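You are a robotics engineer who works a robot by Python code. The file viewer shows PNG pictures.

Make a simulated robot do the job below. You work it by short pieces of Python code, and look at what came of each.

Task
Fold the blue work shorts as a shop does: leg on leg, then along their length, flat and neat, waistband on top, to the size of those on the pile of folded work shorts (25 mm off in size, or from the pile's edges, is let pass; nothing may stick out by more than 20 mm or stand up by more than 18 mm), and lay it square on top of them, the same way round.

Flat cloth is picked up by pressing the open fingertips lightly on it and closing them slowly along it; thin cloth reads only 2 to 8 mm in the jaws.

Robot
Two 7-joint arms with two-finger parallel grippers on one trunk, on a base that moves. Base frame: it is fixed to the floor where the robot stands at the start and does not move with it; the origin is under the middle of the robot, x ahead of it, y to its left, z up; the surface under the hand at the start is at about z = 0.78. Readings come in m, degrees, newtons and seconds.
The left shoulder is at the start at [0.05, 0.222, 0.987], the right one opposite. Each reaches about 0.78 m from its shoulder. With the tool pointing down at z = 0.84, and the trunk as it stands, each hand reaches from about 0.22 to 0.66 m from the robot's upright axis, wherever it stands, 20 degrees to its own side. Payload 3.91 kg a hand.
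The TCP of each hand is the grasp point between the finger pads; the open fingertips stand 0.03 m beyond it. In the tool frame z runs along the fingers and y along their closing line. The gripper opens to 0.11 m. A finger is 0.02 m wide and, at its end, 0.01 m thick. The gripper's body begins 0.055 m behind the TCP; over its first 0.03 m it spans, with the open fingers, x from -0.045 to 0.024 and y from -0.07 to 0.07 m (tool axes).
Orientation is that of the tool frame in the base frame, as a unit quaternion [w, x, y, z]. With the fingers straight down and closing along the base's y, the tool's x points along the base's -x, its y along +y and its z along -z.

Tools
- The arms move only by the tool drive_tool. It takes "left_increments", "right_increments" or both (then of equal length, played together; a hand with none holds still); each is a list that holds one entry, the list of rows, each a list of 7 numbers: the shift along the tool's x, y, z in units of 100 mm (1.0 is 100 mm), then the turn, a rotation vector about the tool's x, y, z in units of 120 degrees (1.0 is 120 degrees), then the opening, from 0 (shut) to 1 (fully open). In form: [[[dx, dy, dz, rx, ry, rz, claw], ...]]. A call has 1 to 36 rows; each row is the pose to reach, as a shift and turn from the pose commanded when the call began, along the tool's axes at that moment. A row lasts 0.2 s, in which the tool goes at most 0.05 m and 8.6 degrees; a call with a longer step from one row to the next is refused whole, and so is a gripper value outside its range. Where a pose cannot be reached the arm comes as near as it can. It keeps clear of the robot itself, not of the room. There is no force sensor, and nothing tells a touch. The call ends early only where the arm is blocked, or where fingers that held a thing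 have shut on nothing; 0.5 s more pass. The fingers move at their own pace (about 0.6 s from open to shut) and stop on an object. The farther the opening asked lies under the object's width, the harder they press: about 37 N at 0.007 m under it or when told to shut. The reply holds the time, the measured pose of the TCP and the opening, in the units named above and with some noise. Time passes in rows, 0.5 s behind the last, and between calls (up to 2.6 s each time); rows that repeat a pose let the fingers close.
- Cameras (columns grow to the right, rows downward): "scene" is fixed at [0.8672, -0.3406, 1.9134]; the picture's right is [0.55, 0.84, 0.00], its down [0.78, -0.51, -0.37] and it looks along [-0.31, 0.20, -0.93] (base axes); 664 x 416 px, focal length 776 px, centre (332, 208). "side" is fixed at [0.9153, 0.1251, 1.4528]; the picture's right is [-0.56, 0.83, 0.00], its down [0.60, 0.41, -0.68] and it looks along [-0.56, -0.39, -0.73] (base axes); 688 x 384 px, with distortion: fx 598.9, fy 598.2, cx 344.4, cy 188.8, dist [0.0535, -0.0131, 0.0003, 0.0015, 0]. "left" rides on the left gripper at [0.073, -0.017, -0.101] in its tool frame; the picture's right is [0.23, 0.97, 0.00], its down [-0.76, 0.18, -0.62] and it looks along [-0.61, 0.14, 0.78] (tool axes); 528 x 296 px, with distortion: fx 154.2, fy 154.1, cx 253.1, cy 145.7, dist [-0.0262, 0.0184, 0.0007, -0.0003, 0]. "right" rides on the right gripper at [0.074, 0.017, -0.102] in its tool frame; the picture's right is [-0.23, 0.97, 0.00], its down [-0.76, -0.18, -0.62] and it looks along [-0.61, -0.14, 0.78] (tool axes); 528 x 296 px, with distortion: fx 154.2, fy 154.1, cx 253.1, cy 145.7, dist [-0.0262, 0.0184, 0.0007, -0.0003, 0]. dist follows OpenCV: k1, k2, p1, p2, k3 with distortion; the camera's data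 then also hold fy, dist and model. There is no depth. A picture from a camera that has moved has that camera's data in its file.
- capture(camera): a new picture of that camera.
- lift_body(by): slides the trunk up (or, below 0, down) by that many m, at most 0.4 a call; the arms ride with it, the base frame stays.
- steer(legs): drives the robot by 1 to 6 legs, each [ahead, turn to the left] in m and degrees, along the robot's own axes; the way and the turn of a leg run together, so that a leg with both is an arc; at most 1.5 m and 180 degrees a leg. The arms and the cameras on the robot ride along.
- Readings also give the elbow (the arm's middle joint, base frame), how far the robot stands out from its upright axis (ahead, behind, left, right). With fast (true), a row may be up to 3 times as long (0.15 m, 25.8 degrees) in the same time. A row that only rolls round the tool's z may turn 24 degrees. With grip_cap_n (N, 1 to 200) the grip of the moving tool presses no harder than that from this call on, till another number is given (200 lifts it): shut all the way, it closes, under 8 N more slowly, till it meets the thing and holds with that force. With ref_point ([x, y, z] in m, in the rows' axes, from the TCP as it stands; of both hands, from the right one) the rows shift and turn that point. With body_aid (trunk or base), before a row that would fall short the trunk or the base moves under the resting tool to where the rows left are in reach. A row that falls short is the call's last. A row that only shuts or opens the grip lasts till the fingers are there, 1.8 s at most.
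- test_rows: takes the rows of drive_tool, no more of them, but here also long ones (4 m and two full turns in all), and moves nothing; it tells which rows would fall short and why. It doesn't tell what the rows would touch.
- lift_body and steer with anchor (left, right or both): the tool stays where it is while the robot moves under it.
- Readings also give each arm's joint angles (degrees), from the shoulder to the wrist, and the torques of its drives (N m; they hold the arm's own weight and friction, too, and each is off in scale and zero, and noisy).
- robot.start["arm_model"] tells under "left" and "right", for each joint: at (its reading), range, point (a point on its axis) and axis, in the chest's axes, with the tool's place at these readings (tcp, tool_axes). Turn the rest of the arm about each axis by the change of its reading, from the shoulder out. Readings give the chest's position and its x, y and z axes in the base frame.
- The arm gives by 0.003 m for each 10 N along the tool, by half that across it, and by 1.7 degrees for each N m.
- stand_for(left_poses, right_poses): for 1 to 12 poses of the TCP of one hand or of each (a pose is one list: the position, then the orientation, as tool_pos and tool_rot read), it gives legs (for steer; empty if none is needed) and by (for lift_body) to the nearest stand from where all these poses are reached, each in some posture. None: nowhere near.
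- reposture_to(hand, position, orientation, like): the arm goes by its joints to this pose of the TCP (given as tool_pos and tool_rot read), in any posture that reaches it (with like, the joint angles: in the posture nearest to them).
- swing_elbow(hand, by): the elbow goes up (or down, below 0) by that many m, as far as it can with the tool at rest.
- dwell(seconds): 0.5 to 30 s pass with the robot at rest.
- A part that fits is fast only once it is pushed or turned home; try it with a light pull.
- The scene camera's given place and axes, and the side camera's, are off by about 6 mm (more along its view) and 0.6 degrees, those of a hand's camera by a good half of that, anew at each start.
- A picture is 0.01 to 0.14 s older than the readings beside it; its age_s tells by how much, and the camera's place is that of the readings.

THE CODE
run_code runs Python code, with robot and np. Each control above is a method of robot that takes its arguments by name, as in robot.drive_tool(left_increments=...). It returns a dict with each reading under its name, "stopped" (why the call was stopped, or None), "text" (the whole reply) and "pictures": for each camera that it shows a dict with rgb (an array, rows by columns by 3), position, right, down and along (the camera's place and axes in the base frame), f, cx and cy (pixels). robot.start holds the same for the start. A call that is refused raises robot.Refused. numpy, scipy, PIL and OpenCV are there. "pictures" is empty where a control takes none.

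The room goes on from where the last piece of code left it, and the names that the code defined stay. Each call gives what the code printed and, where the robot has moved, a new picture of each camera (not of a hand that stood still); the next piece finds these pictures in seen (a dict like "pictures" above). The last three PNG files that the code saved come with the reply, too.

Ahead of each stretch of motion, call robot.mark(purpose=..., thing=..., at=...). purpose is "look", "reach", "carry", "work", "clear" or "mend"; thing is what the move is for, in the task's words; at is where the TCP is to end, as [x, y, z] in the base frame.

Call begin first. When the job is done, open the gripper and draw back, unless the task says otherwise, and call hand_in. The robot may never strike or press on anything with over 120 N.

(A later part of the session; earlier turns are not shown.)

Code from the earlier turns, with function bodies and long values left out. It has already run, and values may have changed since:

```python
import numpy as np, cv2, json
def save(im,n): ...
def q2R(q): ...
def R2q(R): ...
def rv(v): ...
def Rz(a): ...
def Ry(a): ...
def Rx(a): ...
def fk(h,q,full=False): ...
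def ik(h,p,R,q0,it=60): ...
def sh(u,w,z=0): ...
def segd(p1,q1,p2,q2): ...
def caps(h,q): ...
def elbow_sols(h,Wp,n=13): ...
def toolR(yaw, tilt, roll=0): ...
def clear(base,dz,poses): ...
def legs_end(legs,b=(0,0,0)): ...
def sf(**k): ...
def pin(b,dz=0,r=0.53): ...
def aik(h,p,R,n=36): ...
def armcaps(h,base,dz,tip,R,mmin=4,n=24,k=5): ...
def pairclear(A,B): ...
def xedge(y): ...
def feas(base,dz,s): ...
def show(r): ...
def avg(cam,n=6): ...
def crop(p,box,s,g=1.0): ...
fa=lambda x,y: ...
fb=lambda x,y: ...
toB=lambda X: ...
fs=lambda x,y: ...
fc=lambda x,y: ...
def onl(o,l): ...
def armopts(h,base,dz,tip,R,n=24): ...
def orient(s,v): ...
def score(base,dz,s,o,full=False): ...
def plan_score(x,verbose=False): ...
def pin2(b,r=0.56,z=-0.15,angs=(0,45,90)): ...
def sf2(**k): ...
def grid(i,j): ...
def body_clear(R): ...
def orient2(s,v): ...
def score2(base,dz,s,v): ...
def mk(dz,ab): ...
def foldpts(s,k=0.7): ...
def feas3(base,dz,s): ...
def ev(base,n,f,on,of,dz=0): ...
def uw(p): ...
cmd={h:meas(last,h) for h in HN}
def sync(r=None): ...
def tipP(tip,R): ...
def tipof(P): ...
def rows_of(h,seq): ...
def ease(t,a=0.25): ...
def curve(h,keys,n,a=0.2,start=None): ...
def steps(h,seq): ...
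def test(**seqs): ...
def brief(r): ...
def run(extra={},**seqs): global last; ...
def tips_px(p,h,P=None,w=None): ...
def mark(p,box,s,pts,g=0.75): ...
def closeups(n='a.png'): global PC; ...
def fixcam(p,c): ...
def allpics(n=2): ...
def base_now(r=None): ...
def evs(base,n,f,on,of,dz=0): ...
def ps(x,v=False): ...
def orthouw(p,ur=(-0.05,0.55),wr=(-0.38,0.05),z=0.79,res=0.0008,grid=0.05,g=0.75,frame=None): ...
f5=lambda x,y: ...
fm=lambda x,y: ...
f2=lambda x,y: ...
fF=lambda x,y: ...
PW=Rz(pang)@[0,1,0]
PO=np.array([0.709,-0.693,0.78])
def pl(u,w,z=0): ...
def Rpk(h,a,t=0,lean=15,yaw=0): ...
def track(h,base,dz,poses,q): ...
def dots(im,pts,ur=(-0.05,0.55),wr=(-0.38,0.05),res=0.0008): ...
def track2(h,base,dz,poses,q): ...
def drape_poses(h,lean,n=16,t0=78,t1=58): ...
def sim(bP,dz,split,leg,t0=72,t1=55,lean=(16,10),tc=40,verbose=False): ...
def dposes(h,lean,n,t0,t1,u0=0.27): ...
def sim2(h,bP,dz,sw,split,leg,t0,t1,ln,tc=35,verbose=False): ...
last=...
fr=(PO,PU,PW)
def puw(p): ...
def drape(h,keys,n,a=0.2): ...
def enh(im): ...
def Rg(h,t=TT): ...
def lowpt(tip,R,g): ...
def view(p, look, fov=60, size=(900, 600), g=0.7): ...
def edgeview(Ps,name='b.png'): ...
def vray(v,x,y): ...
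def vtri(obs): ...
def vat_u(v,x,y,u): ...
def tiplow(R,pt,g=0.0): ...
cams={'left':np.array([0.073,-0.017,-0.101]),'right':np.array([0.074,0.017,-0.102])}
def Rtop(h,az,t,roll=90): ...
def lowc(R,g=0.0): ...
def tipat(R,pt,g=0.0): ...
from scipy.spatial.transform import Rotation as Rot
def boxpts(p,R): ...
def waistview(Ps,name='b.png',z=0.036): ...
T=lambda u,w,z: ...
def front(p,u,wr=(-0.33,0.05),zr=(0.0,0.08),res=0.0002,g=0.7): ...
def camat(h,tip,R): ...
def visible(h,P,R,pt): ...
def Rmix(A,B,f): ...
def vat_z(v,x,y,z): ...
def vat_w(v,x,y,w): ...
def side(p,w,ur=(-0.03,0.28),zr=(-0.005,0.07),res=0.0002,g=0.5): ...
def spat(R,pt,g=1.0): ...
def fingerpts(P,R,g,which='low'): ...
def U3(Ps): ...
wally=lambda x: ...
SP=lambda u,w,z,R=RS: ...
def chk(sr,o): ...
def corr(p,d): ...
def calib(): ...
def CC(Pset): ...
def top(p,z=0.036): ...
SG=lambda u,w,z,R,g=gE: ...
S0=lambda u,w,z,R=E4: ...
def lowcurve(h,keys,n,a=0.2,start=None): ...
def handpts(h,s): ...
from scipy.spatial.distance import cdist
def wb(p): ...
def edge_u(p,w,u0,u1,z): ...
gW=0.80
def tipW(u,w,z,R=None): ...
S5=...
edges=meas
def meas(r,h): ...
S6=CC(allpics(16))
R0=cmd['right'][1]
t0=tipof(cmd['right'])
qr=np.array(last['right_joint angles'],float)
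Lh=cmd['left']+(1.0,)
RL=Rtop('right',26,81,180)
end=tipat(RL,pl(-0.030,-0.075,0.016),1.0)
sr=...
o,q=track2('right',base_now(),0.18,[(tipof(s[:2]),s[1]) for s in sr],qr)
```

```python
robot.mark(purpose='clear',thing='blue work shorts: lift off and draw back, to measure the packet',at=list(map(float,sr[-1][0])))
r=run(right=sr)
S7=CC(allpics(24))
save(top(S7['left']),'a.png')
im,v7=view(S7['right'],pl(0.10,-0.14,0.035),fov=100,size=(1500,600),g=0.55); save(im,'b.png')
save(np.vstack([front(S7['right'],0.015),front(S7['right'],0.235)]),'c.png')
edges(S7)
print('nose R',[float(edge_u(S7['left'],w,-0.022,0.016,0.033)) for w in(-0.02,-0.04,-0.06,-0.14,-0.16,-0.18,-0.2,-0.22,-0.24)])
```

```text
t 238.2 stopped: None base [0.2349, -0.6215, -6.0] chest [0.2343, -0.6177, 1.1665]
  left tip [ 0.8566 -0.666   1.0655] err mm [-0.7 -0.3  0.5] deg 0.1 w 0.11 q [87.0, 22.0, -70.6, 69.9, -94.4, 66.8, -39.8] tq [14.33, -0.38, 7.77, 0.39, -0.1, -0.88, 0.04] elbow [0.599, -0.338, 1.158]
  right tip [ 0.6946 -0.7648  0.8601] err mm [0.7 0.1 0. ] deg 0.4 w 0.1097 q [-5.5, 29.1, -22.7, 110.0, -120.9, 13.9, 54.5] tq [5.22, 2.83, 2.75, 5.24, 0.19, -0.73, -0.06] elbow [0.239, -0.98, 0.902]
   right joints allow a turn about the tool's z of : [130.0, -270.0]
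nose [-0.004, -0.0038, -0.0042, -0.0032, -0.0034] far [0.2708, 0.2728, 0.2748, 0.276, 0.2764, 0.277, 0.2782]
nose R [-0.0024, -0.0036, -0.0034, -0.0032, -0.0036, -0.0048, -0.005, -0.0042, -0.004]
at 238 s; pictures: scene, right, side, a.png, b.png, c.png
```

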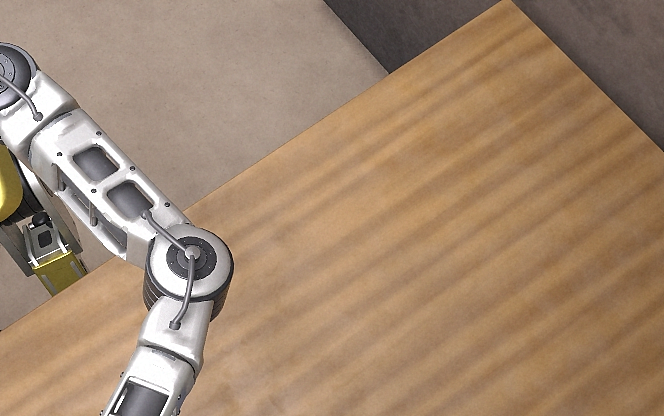

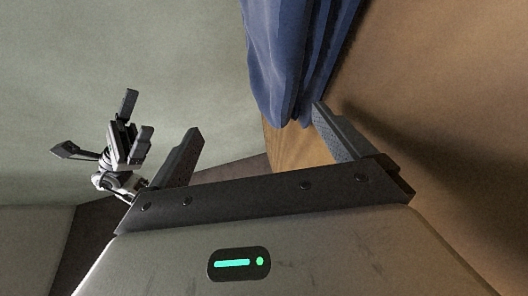

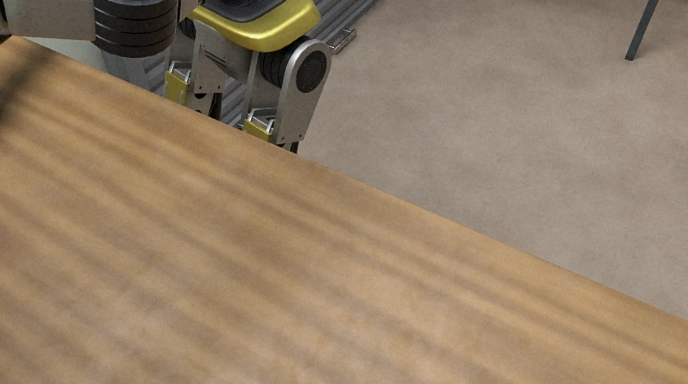

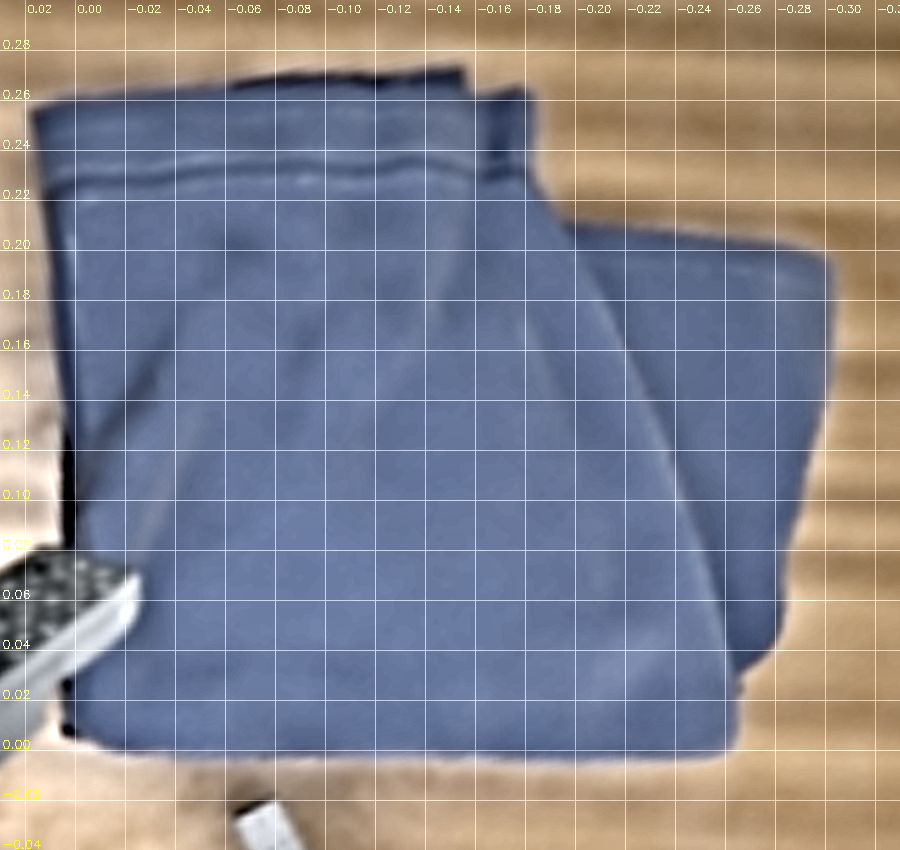

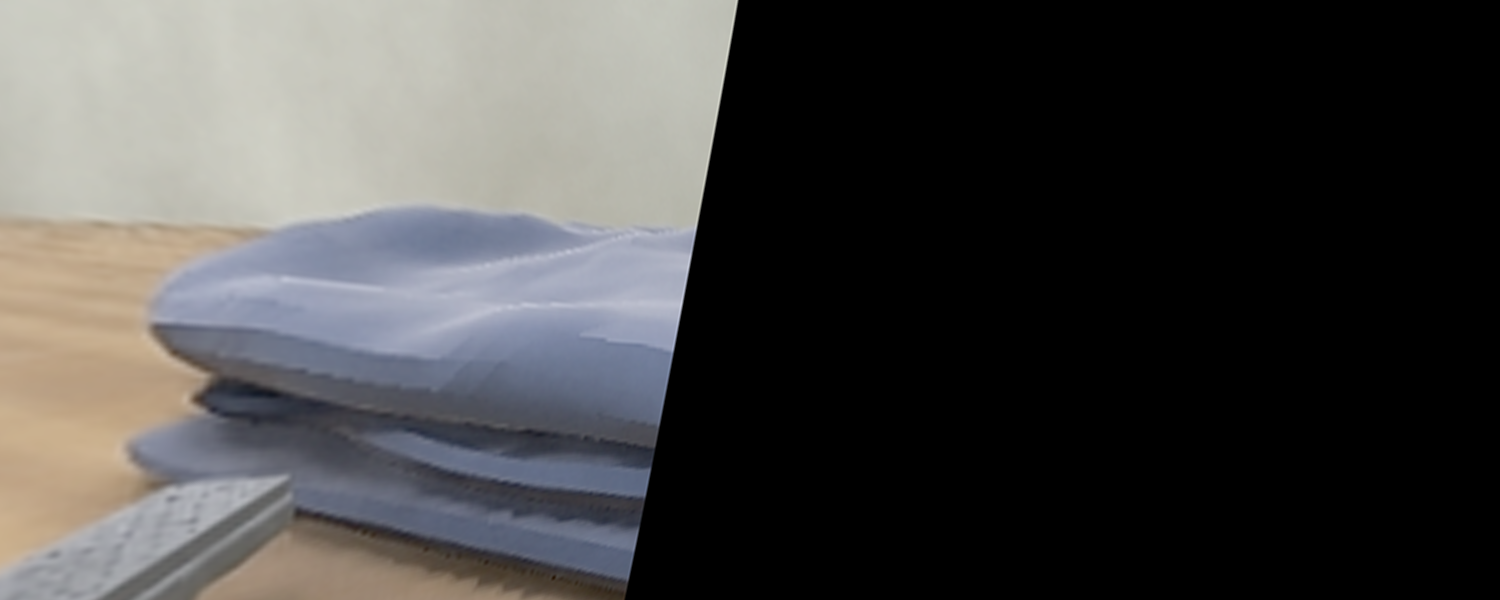

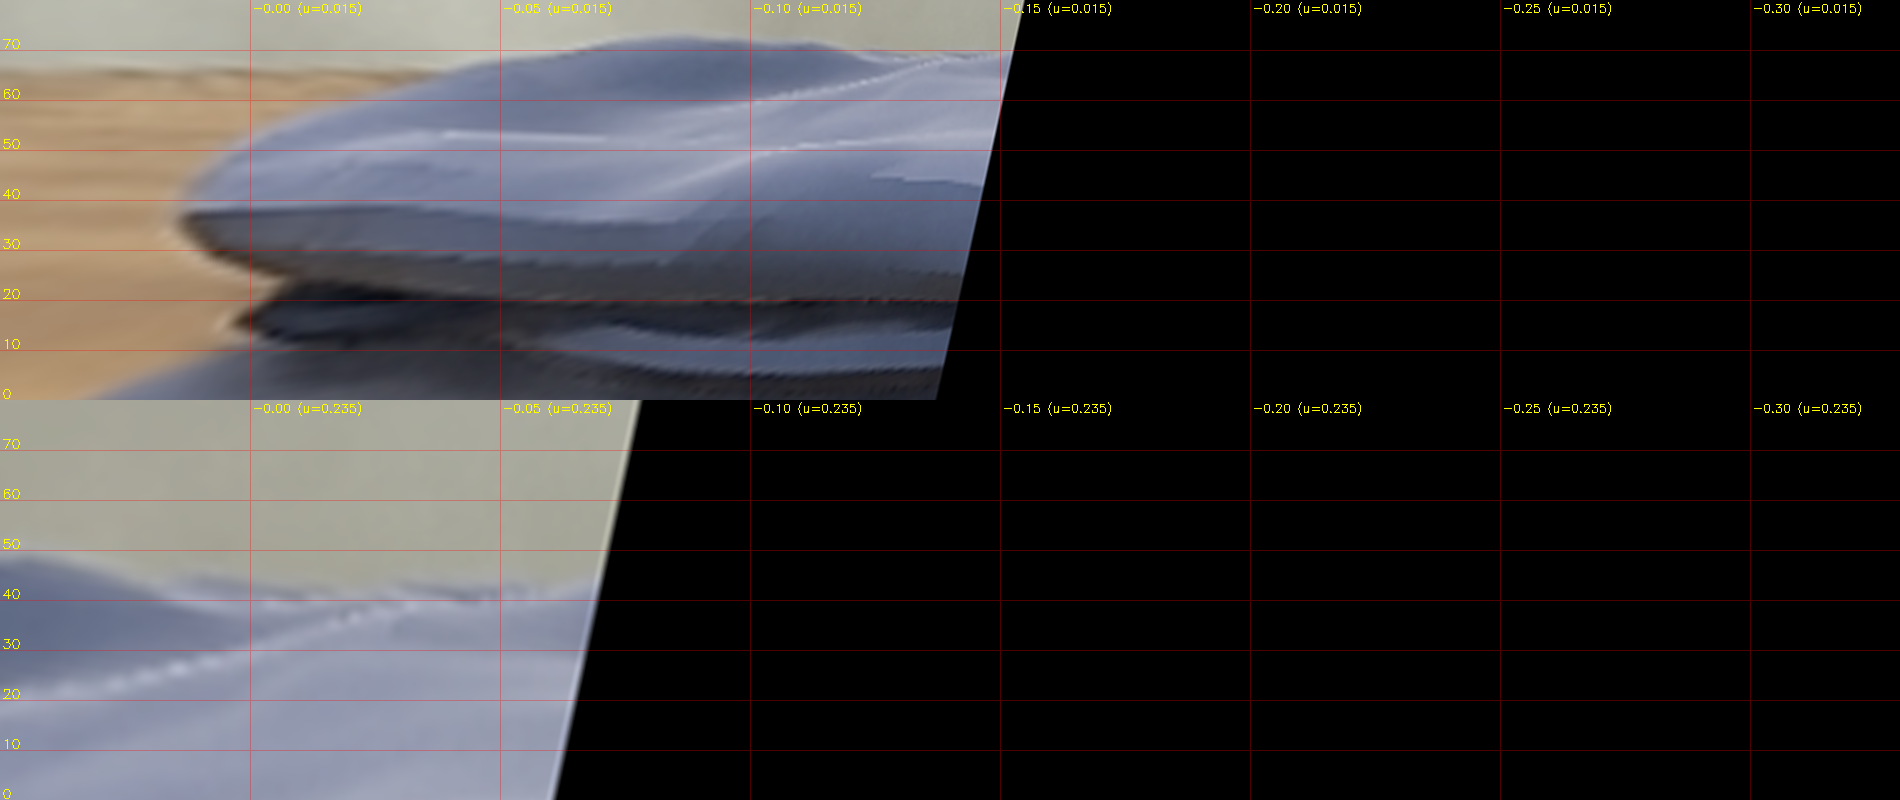

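```python
def vat_w(v,x,y,w):
    c,d=vray(v,x,y); t=(w-(c-PO)@PW)/(d@PW); return puw(c+t*d)
for x,y in((230,240),(290,225),(350,217),(420,207),(470,211),(525,214),(570,226),(620,229)):
    print((x,y),[vat_w(v7,x,y,w).round(3).tolist() for w in(0.0,-0.015,-0.03)])
save(np.vstack([side(S7['right'],-0.005,zr=(0.0,0.075)),side(S7['right'],-0.025,zr=(0.0,0.075))]),'a.png')
p=S7['left']; im=orthouw(p,(-0.02,0.29),(-0.14,0.03),z=0.78+0.048,frame=fr,res=0.0003,grid=0.02); save(enh(im),'b.png')
```

```text
(230, 240) [[0.031, 0.0, 0.06], [0.021, -0.015, 0.062], [0.01, -0.03, 0.063]]
(290, 225) [[0.05, 0.0, 0.062], [0.038, -0.015, 0.064], [0.026, -0.03, 0.066]]
(350, 217) [[0.072, 0.0, 0.063], [0.059, -0.015, 0.064], [0.046, -0.03, 0.066]]
(420, 207) [[0.105, -0.0, 0.064], [0.089, -0.015, 0.065], [0.073, -0.03, 0.067]]
(470, 211) [[0.134, -0.0, 0.06], [0.116, -0.015, 0.062], [0.098, -0.03, 0.063]]
(525, 214) [[0.174, 0.0, 0.055], [0.153, -0.015, 0.057], [0.132, -0.03, 0.059]]
(570, 226) [[0.216, 0.0, 0.044], [0.191, -0.015, 0.047], [0.167, -0.03, 0.05]]
(620, 229) [[0.277, -0.0, 0.036], [0.248, -0.015, 0.04], [0.219, -0.03, 0.043]]
at 238 s; pictures: a.png, b.png
```

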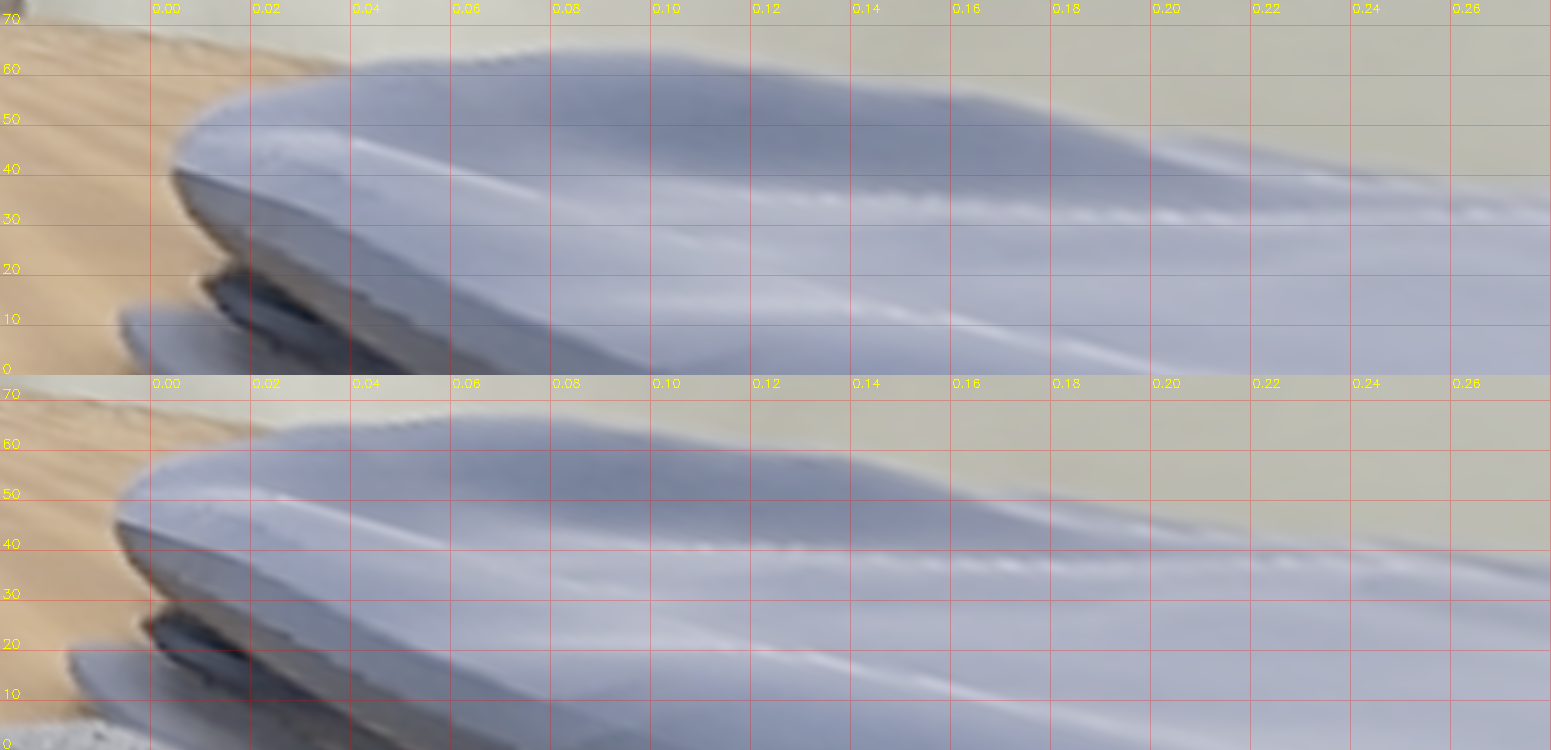

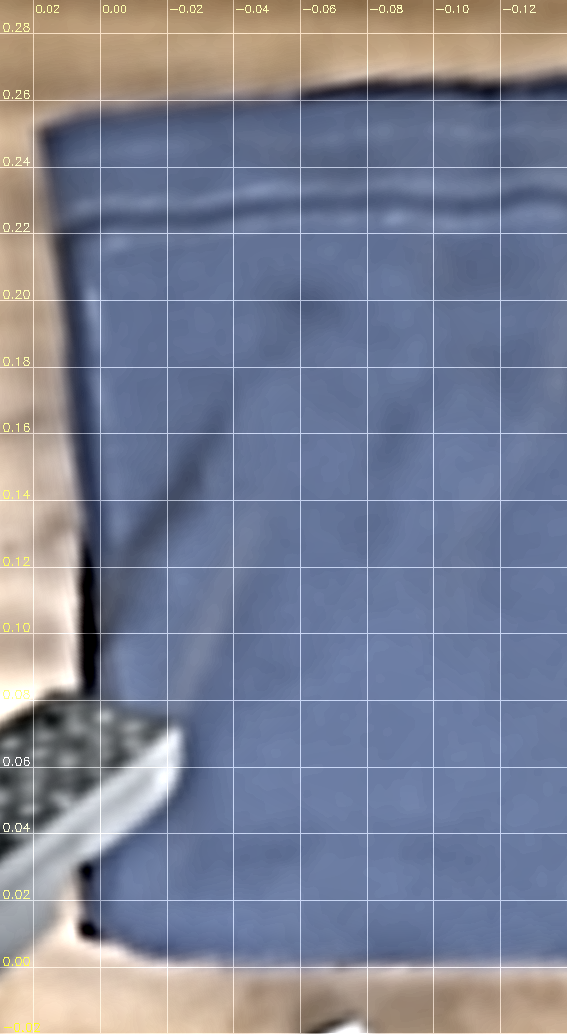

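```python
R0=cmd['right'][1]; qr=np.array(last['right_joint angles'],float)
for az in (8,14):
    RI=Rtop('right',az,81,180)
    sr=lowcurve('right',[(1.1,pl(-0.026,-0.074,0.066),Rmix(R0,RI,0.15),1.0),(2.2,pl(0.05,-0.062,0.082),Rmix(R0,RI,0.7),1.0),(3.3,pl(0.128,-0.046,0.072),RI,1.0),(4.2,pl(0.132,-0.024,0.048),RI,1.0),(5,pl(0.132,-0.010,0.037),RI,1.0)],16)
    o,q=track2('right',base_now(),0.18,[(tipof(s[:2]),s[1]) for s in sr],qr)
    print(az); chk(sr,o); t=test(right=sr)
    print(min(cdist(handpts('left',Lh),handpts('right',b)).min() for b in sr),puw(sr[-1][0]+sr[-1][1]@cams['right']))
```

```text
8
fing maxw -0.065 minz 0.018 body z over cloth 0.028 cam-wall 0.290 wrist-wall 0.317 ([-6, 29, -22, 111, -122, 14, 55], [0.24, -0.98, 0.9], 33, np.float64(0.0))
fing maxw -0.065 minz 0.028 body z over cloth 0.039 cam-wall 0.290 wrist-wall 0.319 ([-7, 26, -19, 113, -125, 18, 57], [0.23, -0.97, 0.9], 31, np.float64(0.0))
fing maxw -0.065 minz 0.044 body z over cloth 0.055 cam-wall 0.292 wrist-wall 0.322 ([-8, 23, -16, 116, -129, 23, 59], [0.23, -0.95, 0.89], 28, np.float64(0.0))
fing maxw -0.064 minz 0.060 body z over cloth 0.070 cam-wall 0.293 wrist-wall 0.325 ([-8, 20, -14, 118, -133, 27, 62], [0.23, -0.94, 0.89], 26, np.float64(0.0))
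fing maxw -0.063 minz 0.069 body z over cloth 0.079 cam-wall 0.299 wrist-wall 0.335 ([-7, 15, -12, 119, -139, 30, 64], [0.24, -0.91, 0.88], 25, np.float64(0.0))
fing maxw -0.059 minz 0.076 body z over cloth 0.086 cam-wall 0.309 wrist-wall 0.352 ([-3, 7, -12, 116, -147, 33, 66], [0.26, -0.88, 0.87], 17, np.float64(0.0))
fing maxw -0.053 minz 0.080 body z over cloth 0.090 cam-wall 0.321 wrist-wall 0.370 ([2, 0, -11, 111, -155, 34, 67], [0.29, -0.84, 0.87], 9, np.float64(0.0))
fing maxw -0.048 minz 0.079 body z over cloth 0.089 cam-wall 0.330 wrist-wall 0.383 ([6, -4, -10, 104, -159, 33, 67], [0.31, -0.82, 0.87], 5, np.float64(0.0))
fing maxw -0.043 minz 0.075 body z over cloth 0.086 cam-wall 0.340 wrist-wall 0.396 ([11, -9, -9, 96, -162, 30, 66], [0.34, -0.8, 0.88], 2, np.float64(0.0))
fing maxw -0.036 minz 0.070 body z over cloth 0.081 cam-wall 0.351 wrist-wall 0.410 ([14, -17, -3, 90, -162, 28, 57], [0.36, -0.77, 0.9], 2, np.float64(0.0))
fing maxw -0.027 minz 0.061 body z over cloth 0.071 cam-wall 0.360 wrist-wall 0.420 ([13, -18, -3, 88, -162, 26, 55], [0.35, -0.76, 0.9], 2, np.float64(0.0))
fing maxw -0.017 minz 0.049 body z over cloth 0.059 cam-wall 0.370 wrist-wall 0.430 ([13, -19, -4, 86, -162, 23, 55], [0.35, -0.76, 0.9], 2, np.float64(0.0))
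fing maxw -0.009 minz 0.042 body z over cloth 0.052 cam-wall 0.378 wrist-wall 0.438 ([13, -19, -4, 84, -162, 22, 54], [0.35, -0.75, 0.9], 2, np.float64(0.0))
fing maxw -0.004 minz 0.037 body z over cloth 0.048 cam-wall 0.384 wrist-wall 0.443 ([13, -20, -5, 83, -162, 20, 53], [0.35, -0.75, 0.9], 2, np.float64(0.0))
fing maxw -0.001 minz 0.035 body z over cloth 0.046 cam-wall 0.386 wrist-wall 0.446 ([13, -20, -5, 82, -162, 20, 53], [0.35, -0.75, 0.9], 2, np.float64(0.0))
fing maxw 0.000 minz 0.035 body z over cloth 0.045 cam-wall 0.387 wrist-wall 0.447 ([13, -20, -5, 82, -162, 20, 53], [0.35, -0.75, 0.9], 2, np.float64(0.0))
{'right': (np.float64(0.035), np.float64(3.5))}
right hand would fall short: row 9, 10, 11, 12, 13, 14, 15, 16 (row 9: the arm would meet the robot's body; short by 0.022 m and 1.0 degrees; another posture of the arm reaches the last pose; with body_aid the robot looks for a place from which the rows are in reach)
0.05915088312066953 [ 0.0206 -0.1004  0.1051]
14
fing maxw -0.065 minz 0.018 body z over cloth 0.028 cam-wall 0.290 wrist-wall 0.317 ([-6, 29, -22, 111, -122, 14, 55], [0.24, -0.98, 0.9], 33, np.float64(0.0))
fing maxw -0.065 minz 0.028 body z over cloth 0.039 cam-wall 0.290 wrist-wall 0.318 ([-7, 27, -19, 113, -124, 18, 57], [0.23, -0.97, 0.9], 31, np.float64(0.0))
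fing maxw -0.065 minz 0.044 body z over cloth 0.055 cam-wall 0.291 wrist-wall 0.320 ([-7, 24, -16, 115, -128, 22, 59], [0.23, -0.96, 0.89], 29, np.float64(0.0))
fing maxw -0.065 minz 0.060 body z over cloth 0.070 cam-wall 0.292 wrist-wall 0.323 ([-7, 21, -14, 118, -132, 26, 61], [0.23, -0.94, 0.89], 26, np.float64(0.0))
fing maxw -0.063 minz 0.069 body z over cloth 0.079 cam-wall 0.296 wrist-wall 0.330 ([-6, 17, -13, 119, -137, 30, 64], [0.24, -0.93, 0.88], 25, np.float64(0.0))
fing maxw -0.059 minz 0.076 body z over cloth 0.086 cam-wall 0.305 wrist-wall 0.342 ([-2, 11, -13, 115, -142, 32, 65], [0.26, -0.9, 0.87], 22, np.float64(0.0))
fing maxw -0.053 minz 0.080 body z over cloth 0.090 cam-wall 0.314 wrist-wall 0.356 ([3, 6, -13, 110, -148, 34, 66], [0.29, -0.87, 0.87], 16, np.float64(0.0))
fing maxw -0.048 minz 0.079 body z over cloth 0.089 cam-wall 0.322 wrist-wall 0.367 ([8, 2, -13, 103, -151, 33, 66], [0.32, -0.86, 0.88], 13, np.float64(0.0))
fing maxw -0.043 minz 0.075 body z over cloth 0.086 cam-wall 0.330 wrist-wall 0.377 ([14, -1, -13, 95, -153, 30, 66], [0.35, -0.84, 0.88], 11, np.float64(0.0))
fing maxw -0.036 minz 0.070 body z over cloth 0.081 cam-wall 0.340 wrist-wall 0.389 ([16, -4, -13, 90, -155, 28, 66], [0.36, -0.83, 0.89], 9, np.float64(0.0))
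fing maxw -0.027 minz 0.061 body z over cloth 0.071 cam-wall 0.349 wrist-wall 0.399 ([16, -5, -13, 88, -156, 26, 65], [0.36, -0.82, 0.89], 8, np.float64(0.0))
fing maxw -0.017 minz 0.049 body z over cloth 0.059 cam-wall 0.359 wrist-wall 0.409 ([16, -6, -14, 85, -156, 23, 65], [0.36, -0.82, 0.89], 8, np.float64(0.0))
fing maxw -0.009 minz 0.042 body z over cloth 0.052 cam-wall 0.367 wrist-wall 0.417 ([16, -7, -15, 84, -157, 22, 64], [0.36, -0.81, 0.89], 7, np.float64(0.0))
fing maxw -0.004 minz 0.037 body z over cloth 0.048 cam-wall 0.373 wrist-wall 0.422 ([16, -7, -15, 83, -157, 21, 64], [0.36, -0.81, 0.89], 7, np.float64(0.0))
fing maxw -0.001 minz 0.035 body z over cloth 0.046 cam-wall 0.375 wrist-wall 0.425 ([16, -8, -15, 82, -157, 20, 64], [0.36, -0.81, 0.89], 7, np.float64(0.0))
fing maxw 0.000 minz 0.035 body z over cloth 0.045 cam-wall 0.376 wrist-wall 0.426 ([16, -8, -15, 82, -157, 20, 64], [0.36, -0.81, 0.89], 7, np.float64(0.0))
{'right': (np.float64(0.035), np.float64(2.3))}
every row is in reach
0.06328406711894106 [ 0.0307 -0.1115  0.1051]
at 238 s; pictures: scene, side
```

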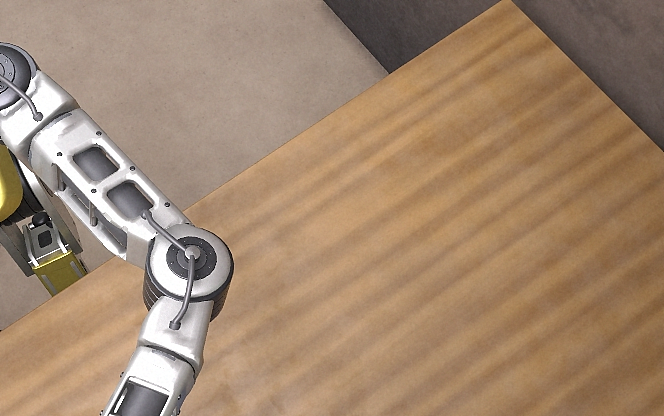

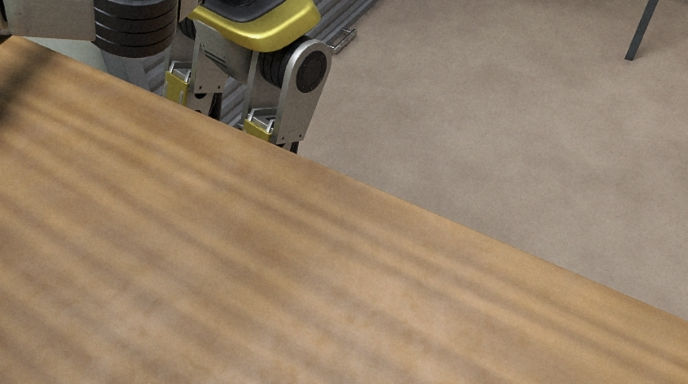

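```python
sr=lowcurve('right',[(1.1,pl(-0.026,-0.074,0.066),Rmix(R0,RI,0.15),1.0),(2.2,pl(0.05,-0.060,0.082),Rmix(R0,RI,0.7),1.0),(3.3,pl(0.126,-0.042,0.074),RI,1.0),(4.3,pl(0.130,-0.021,0.047),RI,1.0),(5.2,pl(0.130,-0.004,0.038),RI,1.0)],16)
t=test(right=sr)
if 'every row' in t['text']:
    robot.mark(purpose='work',thing='blue work shorts: iron the ridge at the left edge flat',at=list(map(float,sr[-1][0])))
    r=run(right=sr)
    S8=CC(allpics(24))
    save(top(S8['left']),'a.png')
    im,v8=view(S8['right'],pl(0.16,-0.02,0.04),fov=90,size=(1400,700),g=0.55); save(im,'b.png')
```

```text
{'right': (np.float64(0.035), np.float64(2.4))}
every row is in reach
t 241.6 stopped: None base [0.2349, -0.6215, -6.0] chest [0.2343, -0.6177, 1.1666]
  left tip [ 0.8568 -0.666   1.0655] err mm [-0.5 -0.3  0.5] deg 0.1 w 0.11 q [87.0, 22.0, -70.6, 69.8, -94.4, 66.8, -39.9] tq [14.66, -0.45, 7.68, 0.51, -0.11, -0.91, 0.05] elbow [0.599, -0.339, 1.158]
  right tip [ 0.8492 -0.6831  0.883 ] err mm [ 0.7 -0.   0.9] deg 0.3 w 0.1096 q [15.9, -6.6, -17.5, 82.8, -162.8, 20.2, 71.2] tq [8.53, -3.32, -0.19, 5.49, 0.13, -0.6, -0.03] elbow [0.363, -0.814, 0.888]
   right joints allow a turn about the tool's z of : [0.0, -240.0]
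at 242 s; pictures: scene, right, side, a.png, b.png
```

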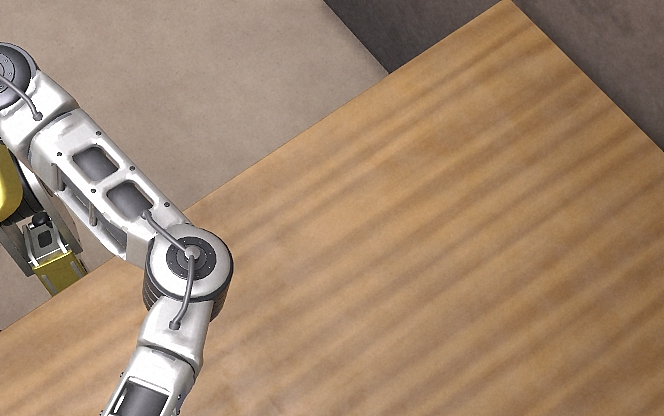

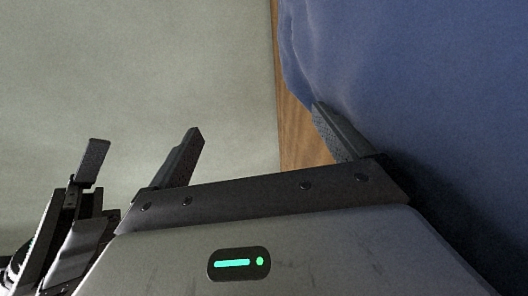

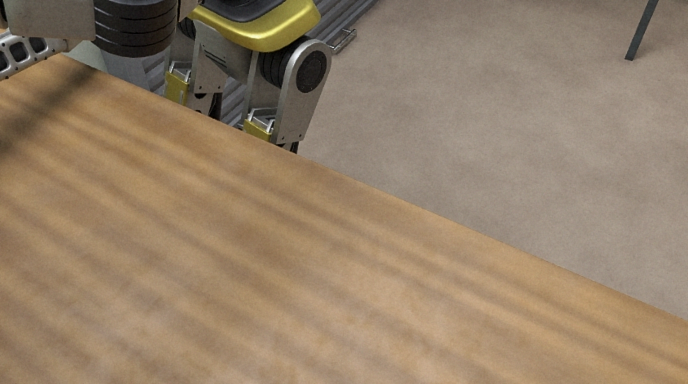

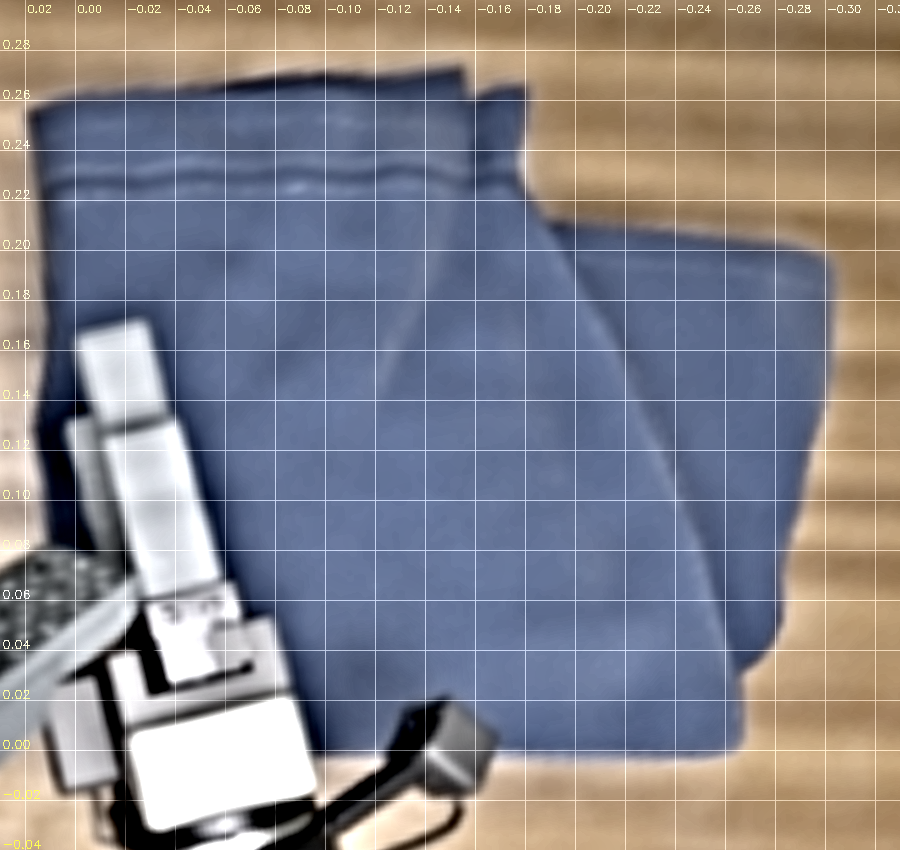

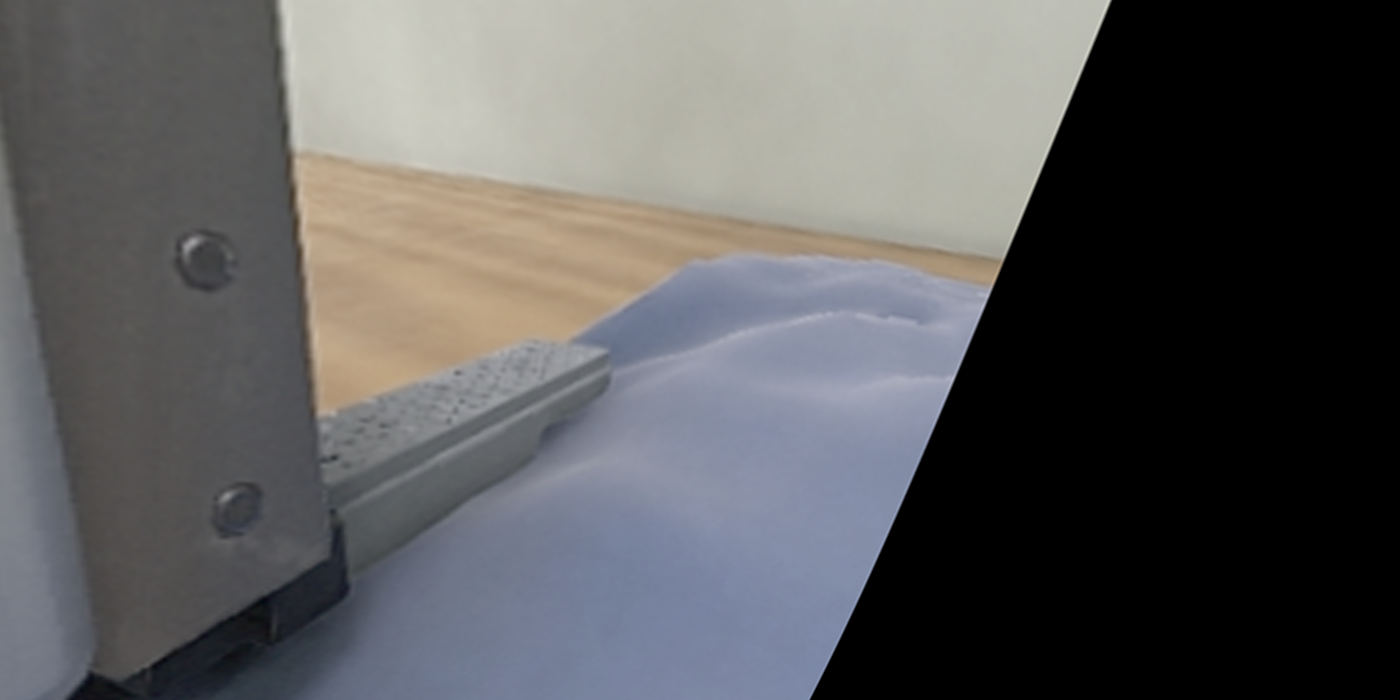

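```python
for x,y in((620,310),(660,285),(695,260),(735,254),(800,256),(870,259),(920,270),(970,284)):
    print((x,y),[vat_w(v8,x,y,w).round(3).tolist() for w in(0.014,0.005,-0.005)])
for x,y in((660,358),(740,328),(830,314),(900,319)):
    print((x,y),[vat_w(v8,x,y,w).round(3).tolist() for w in(-0.02,-0.03,-0.04,-0.05)])
p=S8['left']; save(enh(orthouw(p,(0.12,0.29),(-0.22,0.04),z=0.78+0.044,frame=fr,res=0.00025,grid=0.02)),'a.png')
```

```text
(620, 310) [[0.17, 0.014, 0.04], [0.16, 0.005, 0.045], [0.148, -0.005, 0.051]]
(660, 285) [[0.189, 0.014, 0.043], [0.177, 0.005, 0.047], [0.164, -0.005, 0.053]]
(695, 260) [[0.207, 0.014, 0.046], [0.194, 0.005, 0.05], [0.18, -0.005, 0.056]]
(735, 254) [[0.231, 0.014, 0.042], [0.217, 0.005, 0.047], [0.2, -0.005, 0.052]]
(800, 256) [[0.282, 0.014, 0.03], [0.264, 0.005, 0.036], [0.243, -0.005, 0.042]]
(870, 259) [[0.363, 0.014, 0.01], [0.338, 0.005, 0.017], [0.311, -0.005, 0.025]]
(920, 270) [[0.451, 0.014, -0.018], [0.42, 0.005, -0.009], [0.386, -0.005, 0.002]]
(970, 284) [[0.592, 0.014, -0.064], [0.551, 0.005, -0.052], [0.505, -0.005, -0.038]]
(660, 358) [[0.144, -0.02, 0.044], [0.131, -0.03, 0.051], [0.118, -0.04, 0.058], [0.105, -0.05, 0.065]]
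(740, 328) [[0.179, -0.02, 0.04], [0.162, -0.03, 0.047], [0.145, -0.04, 0.055], [0.128, -0.05, 0.063]]
(830, 314) [[0.238, -0.02, 0.026], [0.214, -0.03, 0.035], [0.19, -0.04, 0.044], [0.167, -0.05, 0.053]]
(900, 319) [[0.314, -0.02, -0.0], [0.282, -0.03, 0.012], [0.25, -0.04, 0.024], [0.217, -0.05, 0.036]]
at 242 s; pictures: a.png
```

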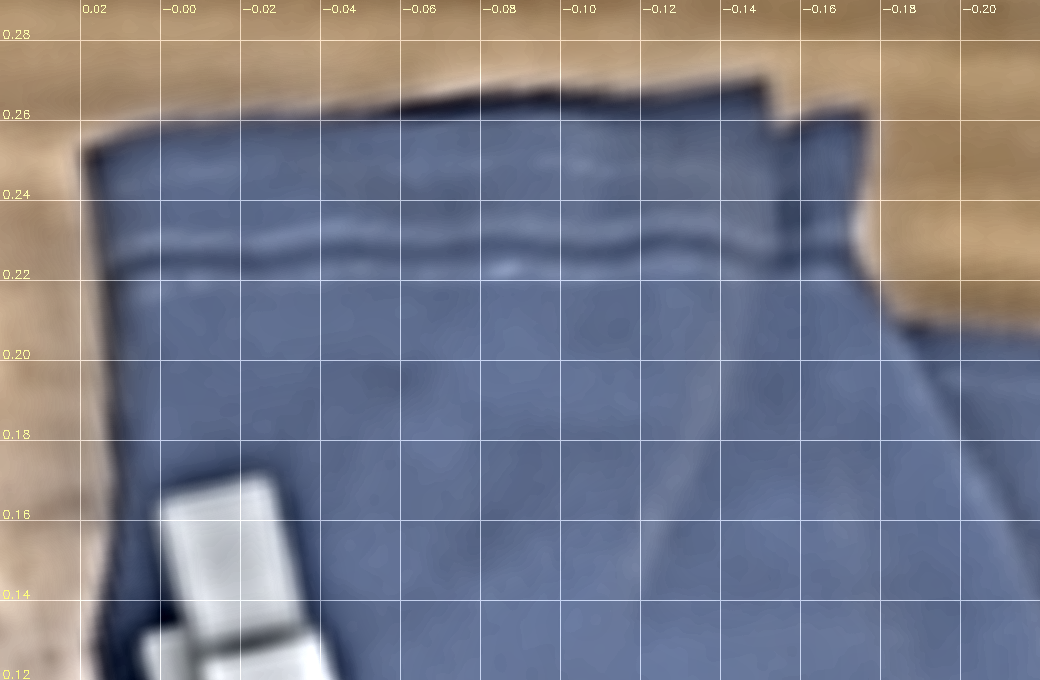

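```python
R0=cmd['right'][1]; qr=np.array(last['right_joint angles'],float)
RI2=Rtop('right',16,81,180); RJ=Rtop('right',8,81,180)
sr=lowcurve('right',[(2.2,pl(0.205,0.000,0.038),RI2,1.0),(2.9,pl(0.214,-0.004,0.062),RI2,1.0),(3.7,pl(0.225,-0.06,0.076),Rmix(RI2,RJ,0.4),1.0),(5,pl(0.250,-0.140,0.066),RJ,1.0)],18)
o,q=track2('right',base_now(),0.18,[(tipof(s[:2]),s[1]) for s in sr],qr)
chk(sr,o); t=test(right=sr)
print(min(cdist(handpts('left',Lh),handpts('right',b)).min() for b in sr),puw(sr[-1][0]+sr[-1][1]@cams['right']))
```

```text
fing maxw 0.006 minz 0.036 body z over cloth 0.046 cam-wall 0.383 wrist-wall 0.432 ([16, -7, -18, 82, -162, 19, 71], [0.36, -0.81, 0.89], 2, np.float64(0.0))
fing maxw 0.007 minz 0.036 body z over cloth 0.046 cam-wall 0.383 wrist-wall 0.433 ([18, -7, -18, 80, -162, 19, 71], [0.37, -0.81, 0.89], 2, np.float64(0.0))
fing maxw 0.009 minz 0.036 body z over cloth 0.046 cam-wall 0.385 wrist-wall 0.433 ([20, -7, -18, 77, -161, 18, 71], [0.38, -0.82, 0.9], 3, np.float64(0.0))
fing maxw 0.010 minz 0.036 body z over cloth 0.046 cam-wall 0.386 wrist-wall 0.434 ([23, -7, -19, 73, -159, 16, 71], [0.4, -0.82, 0.9], 5, np.float64(0.0))
fing maxw 0.011 minz 0.036 body z over cloth 0.046 cam-wall 0.386 wrist-wall 0.434 ([26, -6, -20, 68, -158, 15, 71], [0.41, -0.82, 0.91], 6, np.float64(0.0))
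fing maxw 0.011 minz 0.036 body z over cloth 0.046 cam-wall 0.386 wrist-wall 0.433 ([29, -6, -21, 65, -156, 13, 71], [0.42, -0.82, 0.92], 8, np.float64(0.0))
fing maxw 0.011 minz 0.036 body z over cloth 0.046 cam-wall 0.385 wrist-wall 0.432 ([32, -5, -23, 61, -153, 12, 71], [0.43, -0.83, 0.92], 11, np.float64(0.0))
fing maxw 0.010 minz 0.036 body z over cloth 0.046 cam-wall 0.384 wrist-wall 0.431 ([34, -5, -25, 58, -151, 11, 71], [0.44, -0.83, 0.93], 13, np.float64(0.0))
fing maxw 0.009 minz 0.044 body z over cloth 0.054 cam-wall 0.383 wrist-wall 0.429 ([35, -5, -24, 58, -151, 11, 71], [0.45, -0.83, 0.93], 13, np.float64(0.0))
fing maxw 0.007 minz 0.058 body z over cloth 0.069 cam-wall 0.381 wrist-wall 0.427 ([36, -5, -23, 59, -152, 14, 71], [0.45, -0.83, 0.94], 12, np.float64(0.0))
fing maxw -0.008 minz 0.067 body z over cloth 0.077 cam-wall 0.369 wrist-wall 0.417 ([36, -5, -21, 60, -153, 15, 72], [0.45, -0.83, 0.94], 11, np.float64(0.0))
fing maxw -0.038 minz 0.073 body z over cloth 0.084 cam-wall 0.341 wrist-wall 0.392 ([37, -2, -21, 60, -151, 16, 72], [0.46, -0.85, 0.94], 13, np.float64(0.0))
fing maxw -0.062 minz 0.074 body z over cloth 0.084 cam-wall 0.319 wrist-wall 0.372 ([39, 1, -22, 59, -148, 15, 72], [0.46, -0.86, 0.95], 16, np.float64(0.0))
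fing maxw -0.084 minz 0.073 body z over cloth 0.084 cam-wall 0.299 wrist-wall 0.354 ([41, 3, -23, 56, -145, 14, 72], [0.47, -0.87, 0.95], 19, np.float64(0.0))
fing maxw -0.105 minz 0.071 body z over cloth 0.081 cam-wall 0.282 wrist-wall 0.339 ([43, 5, -25, 53, -141, 11, 71], [0.47, -0.88, 0.96], 23, np.float64(0.0))
fing maxw -0.119 minz 0.068 body z over cloth 0.078 cam-wall 0.269 wrist-wall 0.328 ([45, 7, -29, 50, -136, 9, 71], [0.48, -0.89, 0.97], 28, np.float64(0.0))
fing maxw -0.127 minz 0.065 body z over cloth 0.075 cam-wall 0.262 wrist-wall 0.321 ([47, 8, -32, 47, -133, 7, 70], [0.48, -0.9, 0.98], 31, np.float64(0.0))
fing maxw -0.130 minz 0.064 body z over cloth 0.074 cam-wall 0.259 wrist-wall 0.319 ([47, 8, -33, 46, -132, 6, 70], [0.48, -0.9, 0.98], 31, np.float64(0.0))
{'right': (np.float64(0.031), np.float64(1.4))}
every row is in reach
0.0433186466884713 [ 0.1386 -0.2304  0.1341]
at 242 s; pictures: scene, side
```

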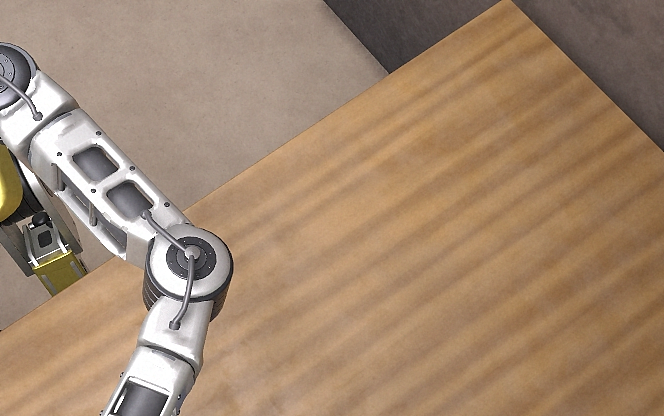

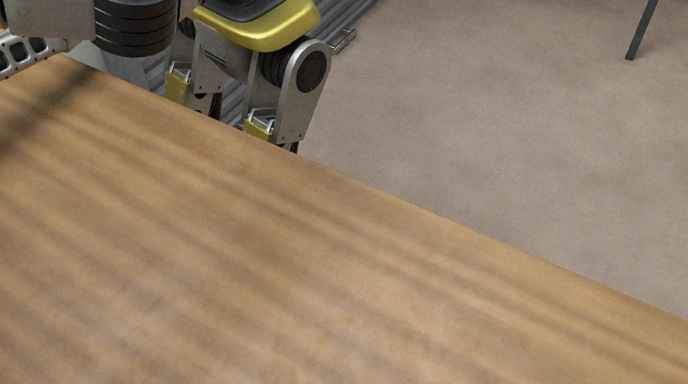

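```python
sr=lowcurve('right',[(2.2,pl(0.205,0.000,0.038),RI2,1.0),(2.9,pl(0.214,-0.006,0.060),RI2,1.0),(3.7,pl(0.225,-0.06,0.072),Rmix(RI2,RJ,0.4),1.0),(5,pl(0.250,-0.138,0.066),RJ,1.0)],17)
t=test(right=sr)
if 'every row' in t['text']:
    robot.mark(purpose='work',thing='blue work shorts: iron the left edge, then over to the waistband end',at=list(map(float,sr[-1][0])))
    r=run(right=sr)
    S9=CC(allpics(24))
    save(top(S9['left']),'a.png')
    im,v9=view(S9['right'],pl(0.23,-0.13,0.04),fov=80,size=(1400,800),g=0.55); save(im,'b.png')
```

```text
{'right': (np.float64(0.028), np.float64(1.5))}
every row is in reach
t 246.0 stopped: None base [0.2349, -0.6215, -6.0] chest [0.2344, -0.6176, 1.1665]
  left tip [ 0.8569 -0.666   1.0655] err mm [-0.4 -0.3  0.5] deg 0.1 w 0.11 q [87.0, 22.0, -70.6, 69.8, -94.4, 66.8, -39.9] tq [14.46, -0.69, 7.64, 0.53, -0.12, -0.87, 0.03] elbow [0.599, -0.339, 1.158]
  right tip [ 0.9796 -0.807   0.91  ] err mm [ 0.2  0.8 -0.2] deg 0.2 w 0.1097 q [46.2, 6.6, -28.4, 46.6, -128.3, 7.6, 62.6] tq [13.86, -0.59, 2.32, 5.36, 0.01, -0.78, -0.02] elbow [0.483, -0.893, 0.974]
   right joints allow a turn about the tool's z of : [160.0, -280.0]
at 246 s; pictures: scene, right, side, a.png, b.png
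```

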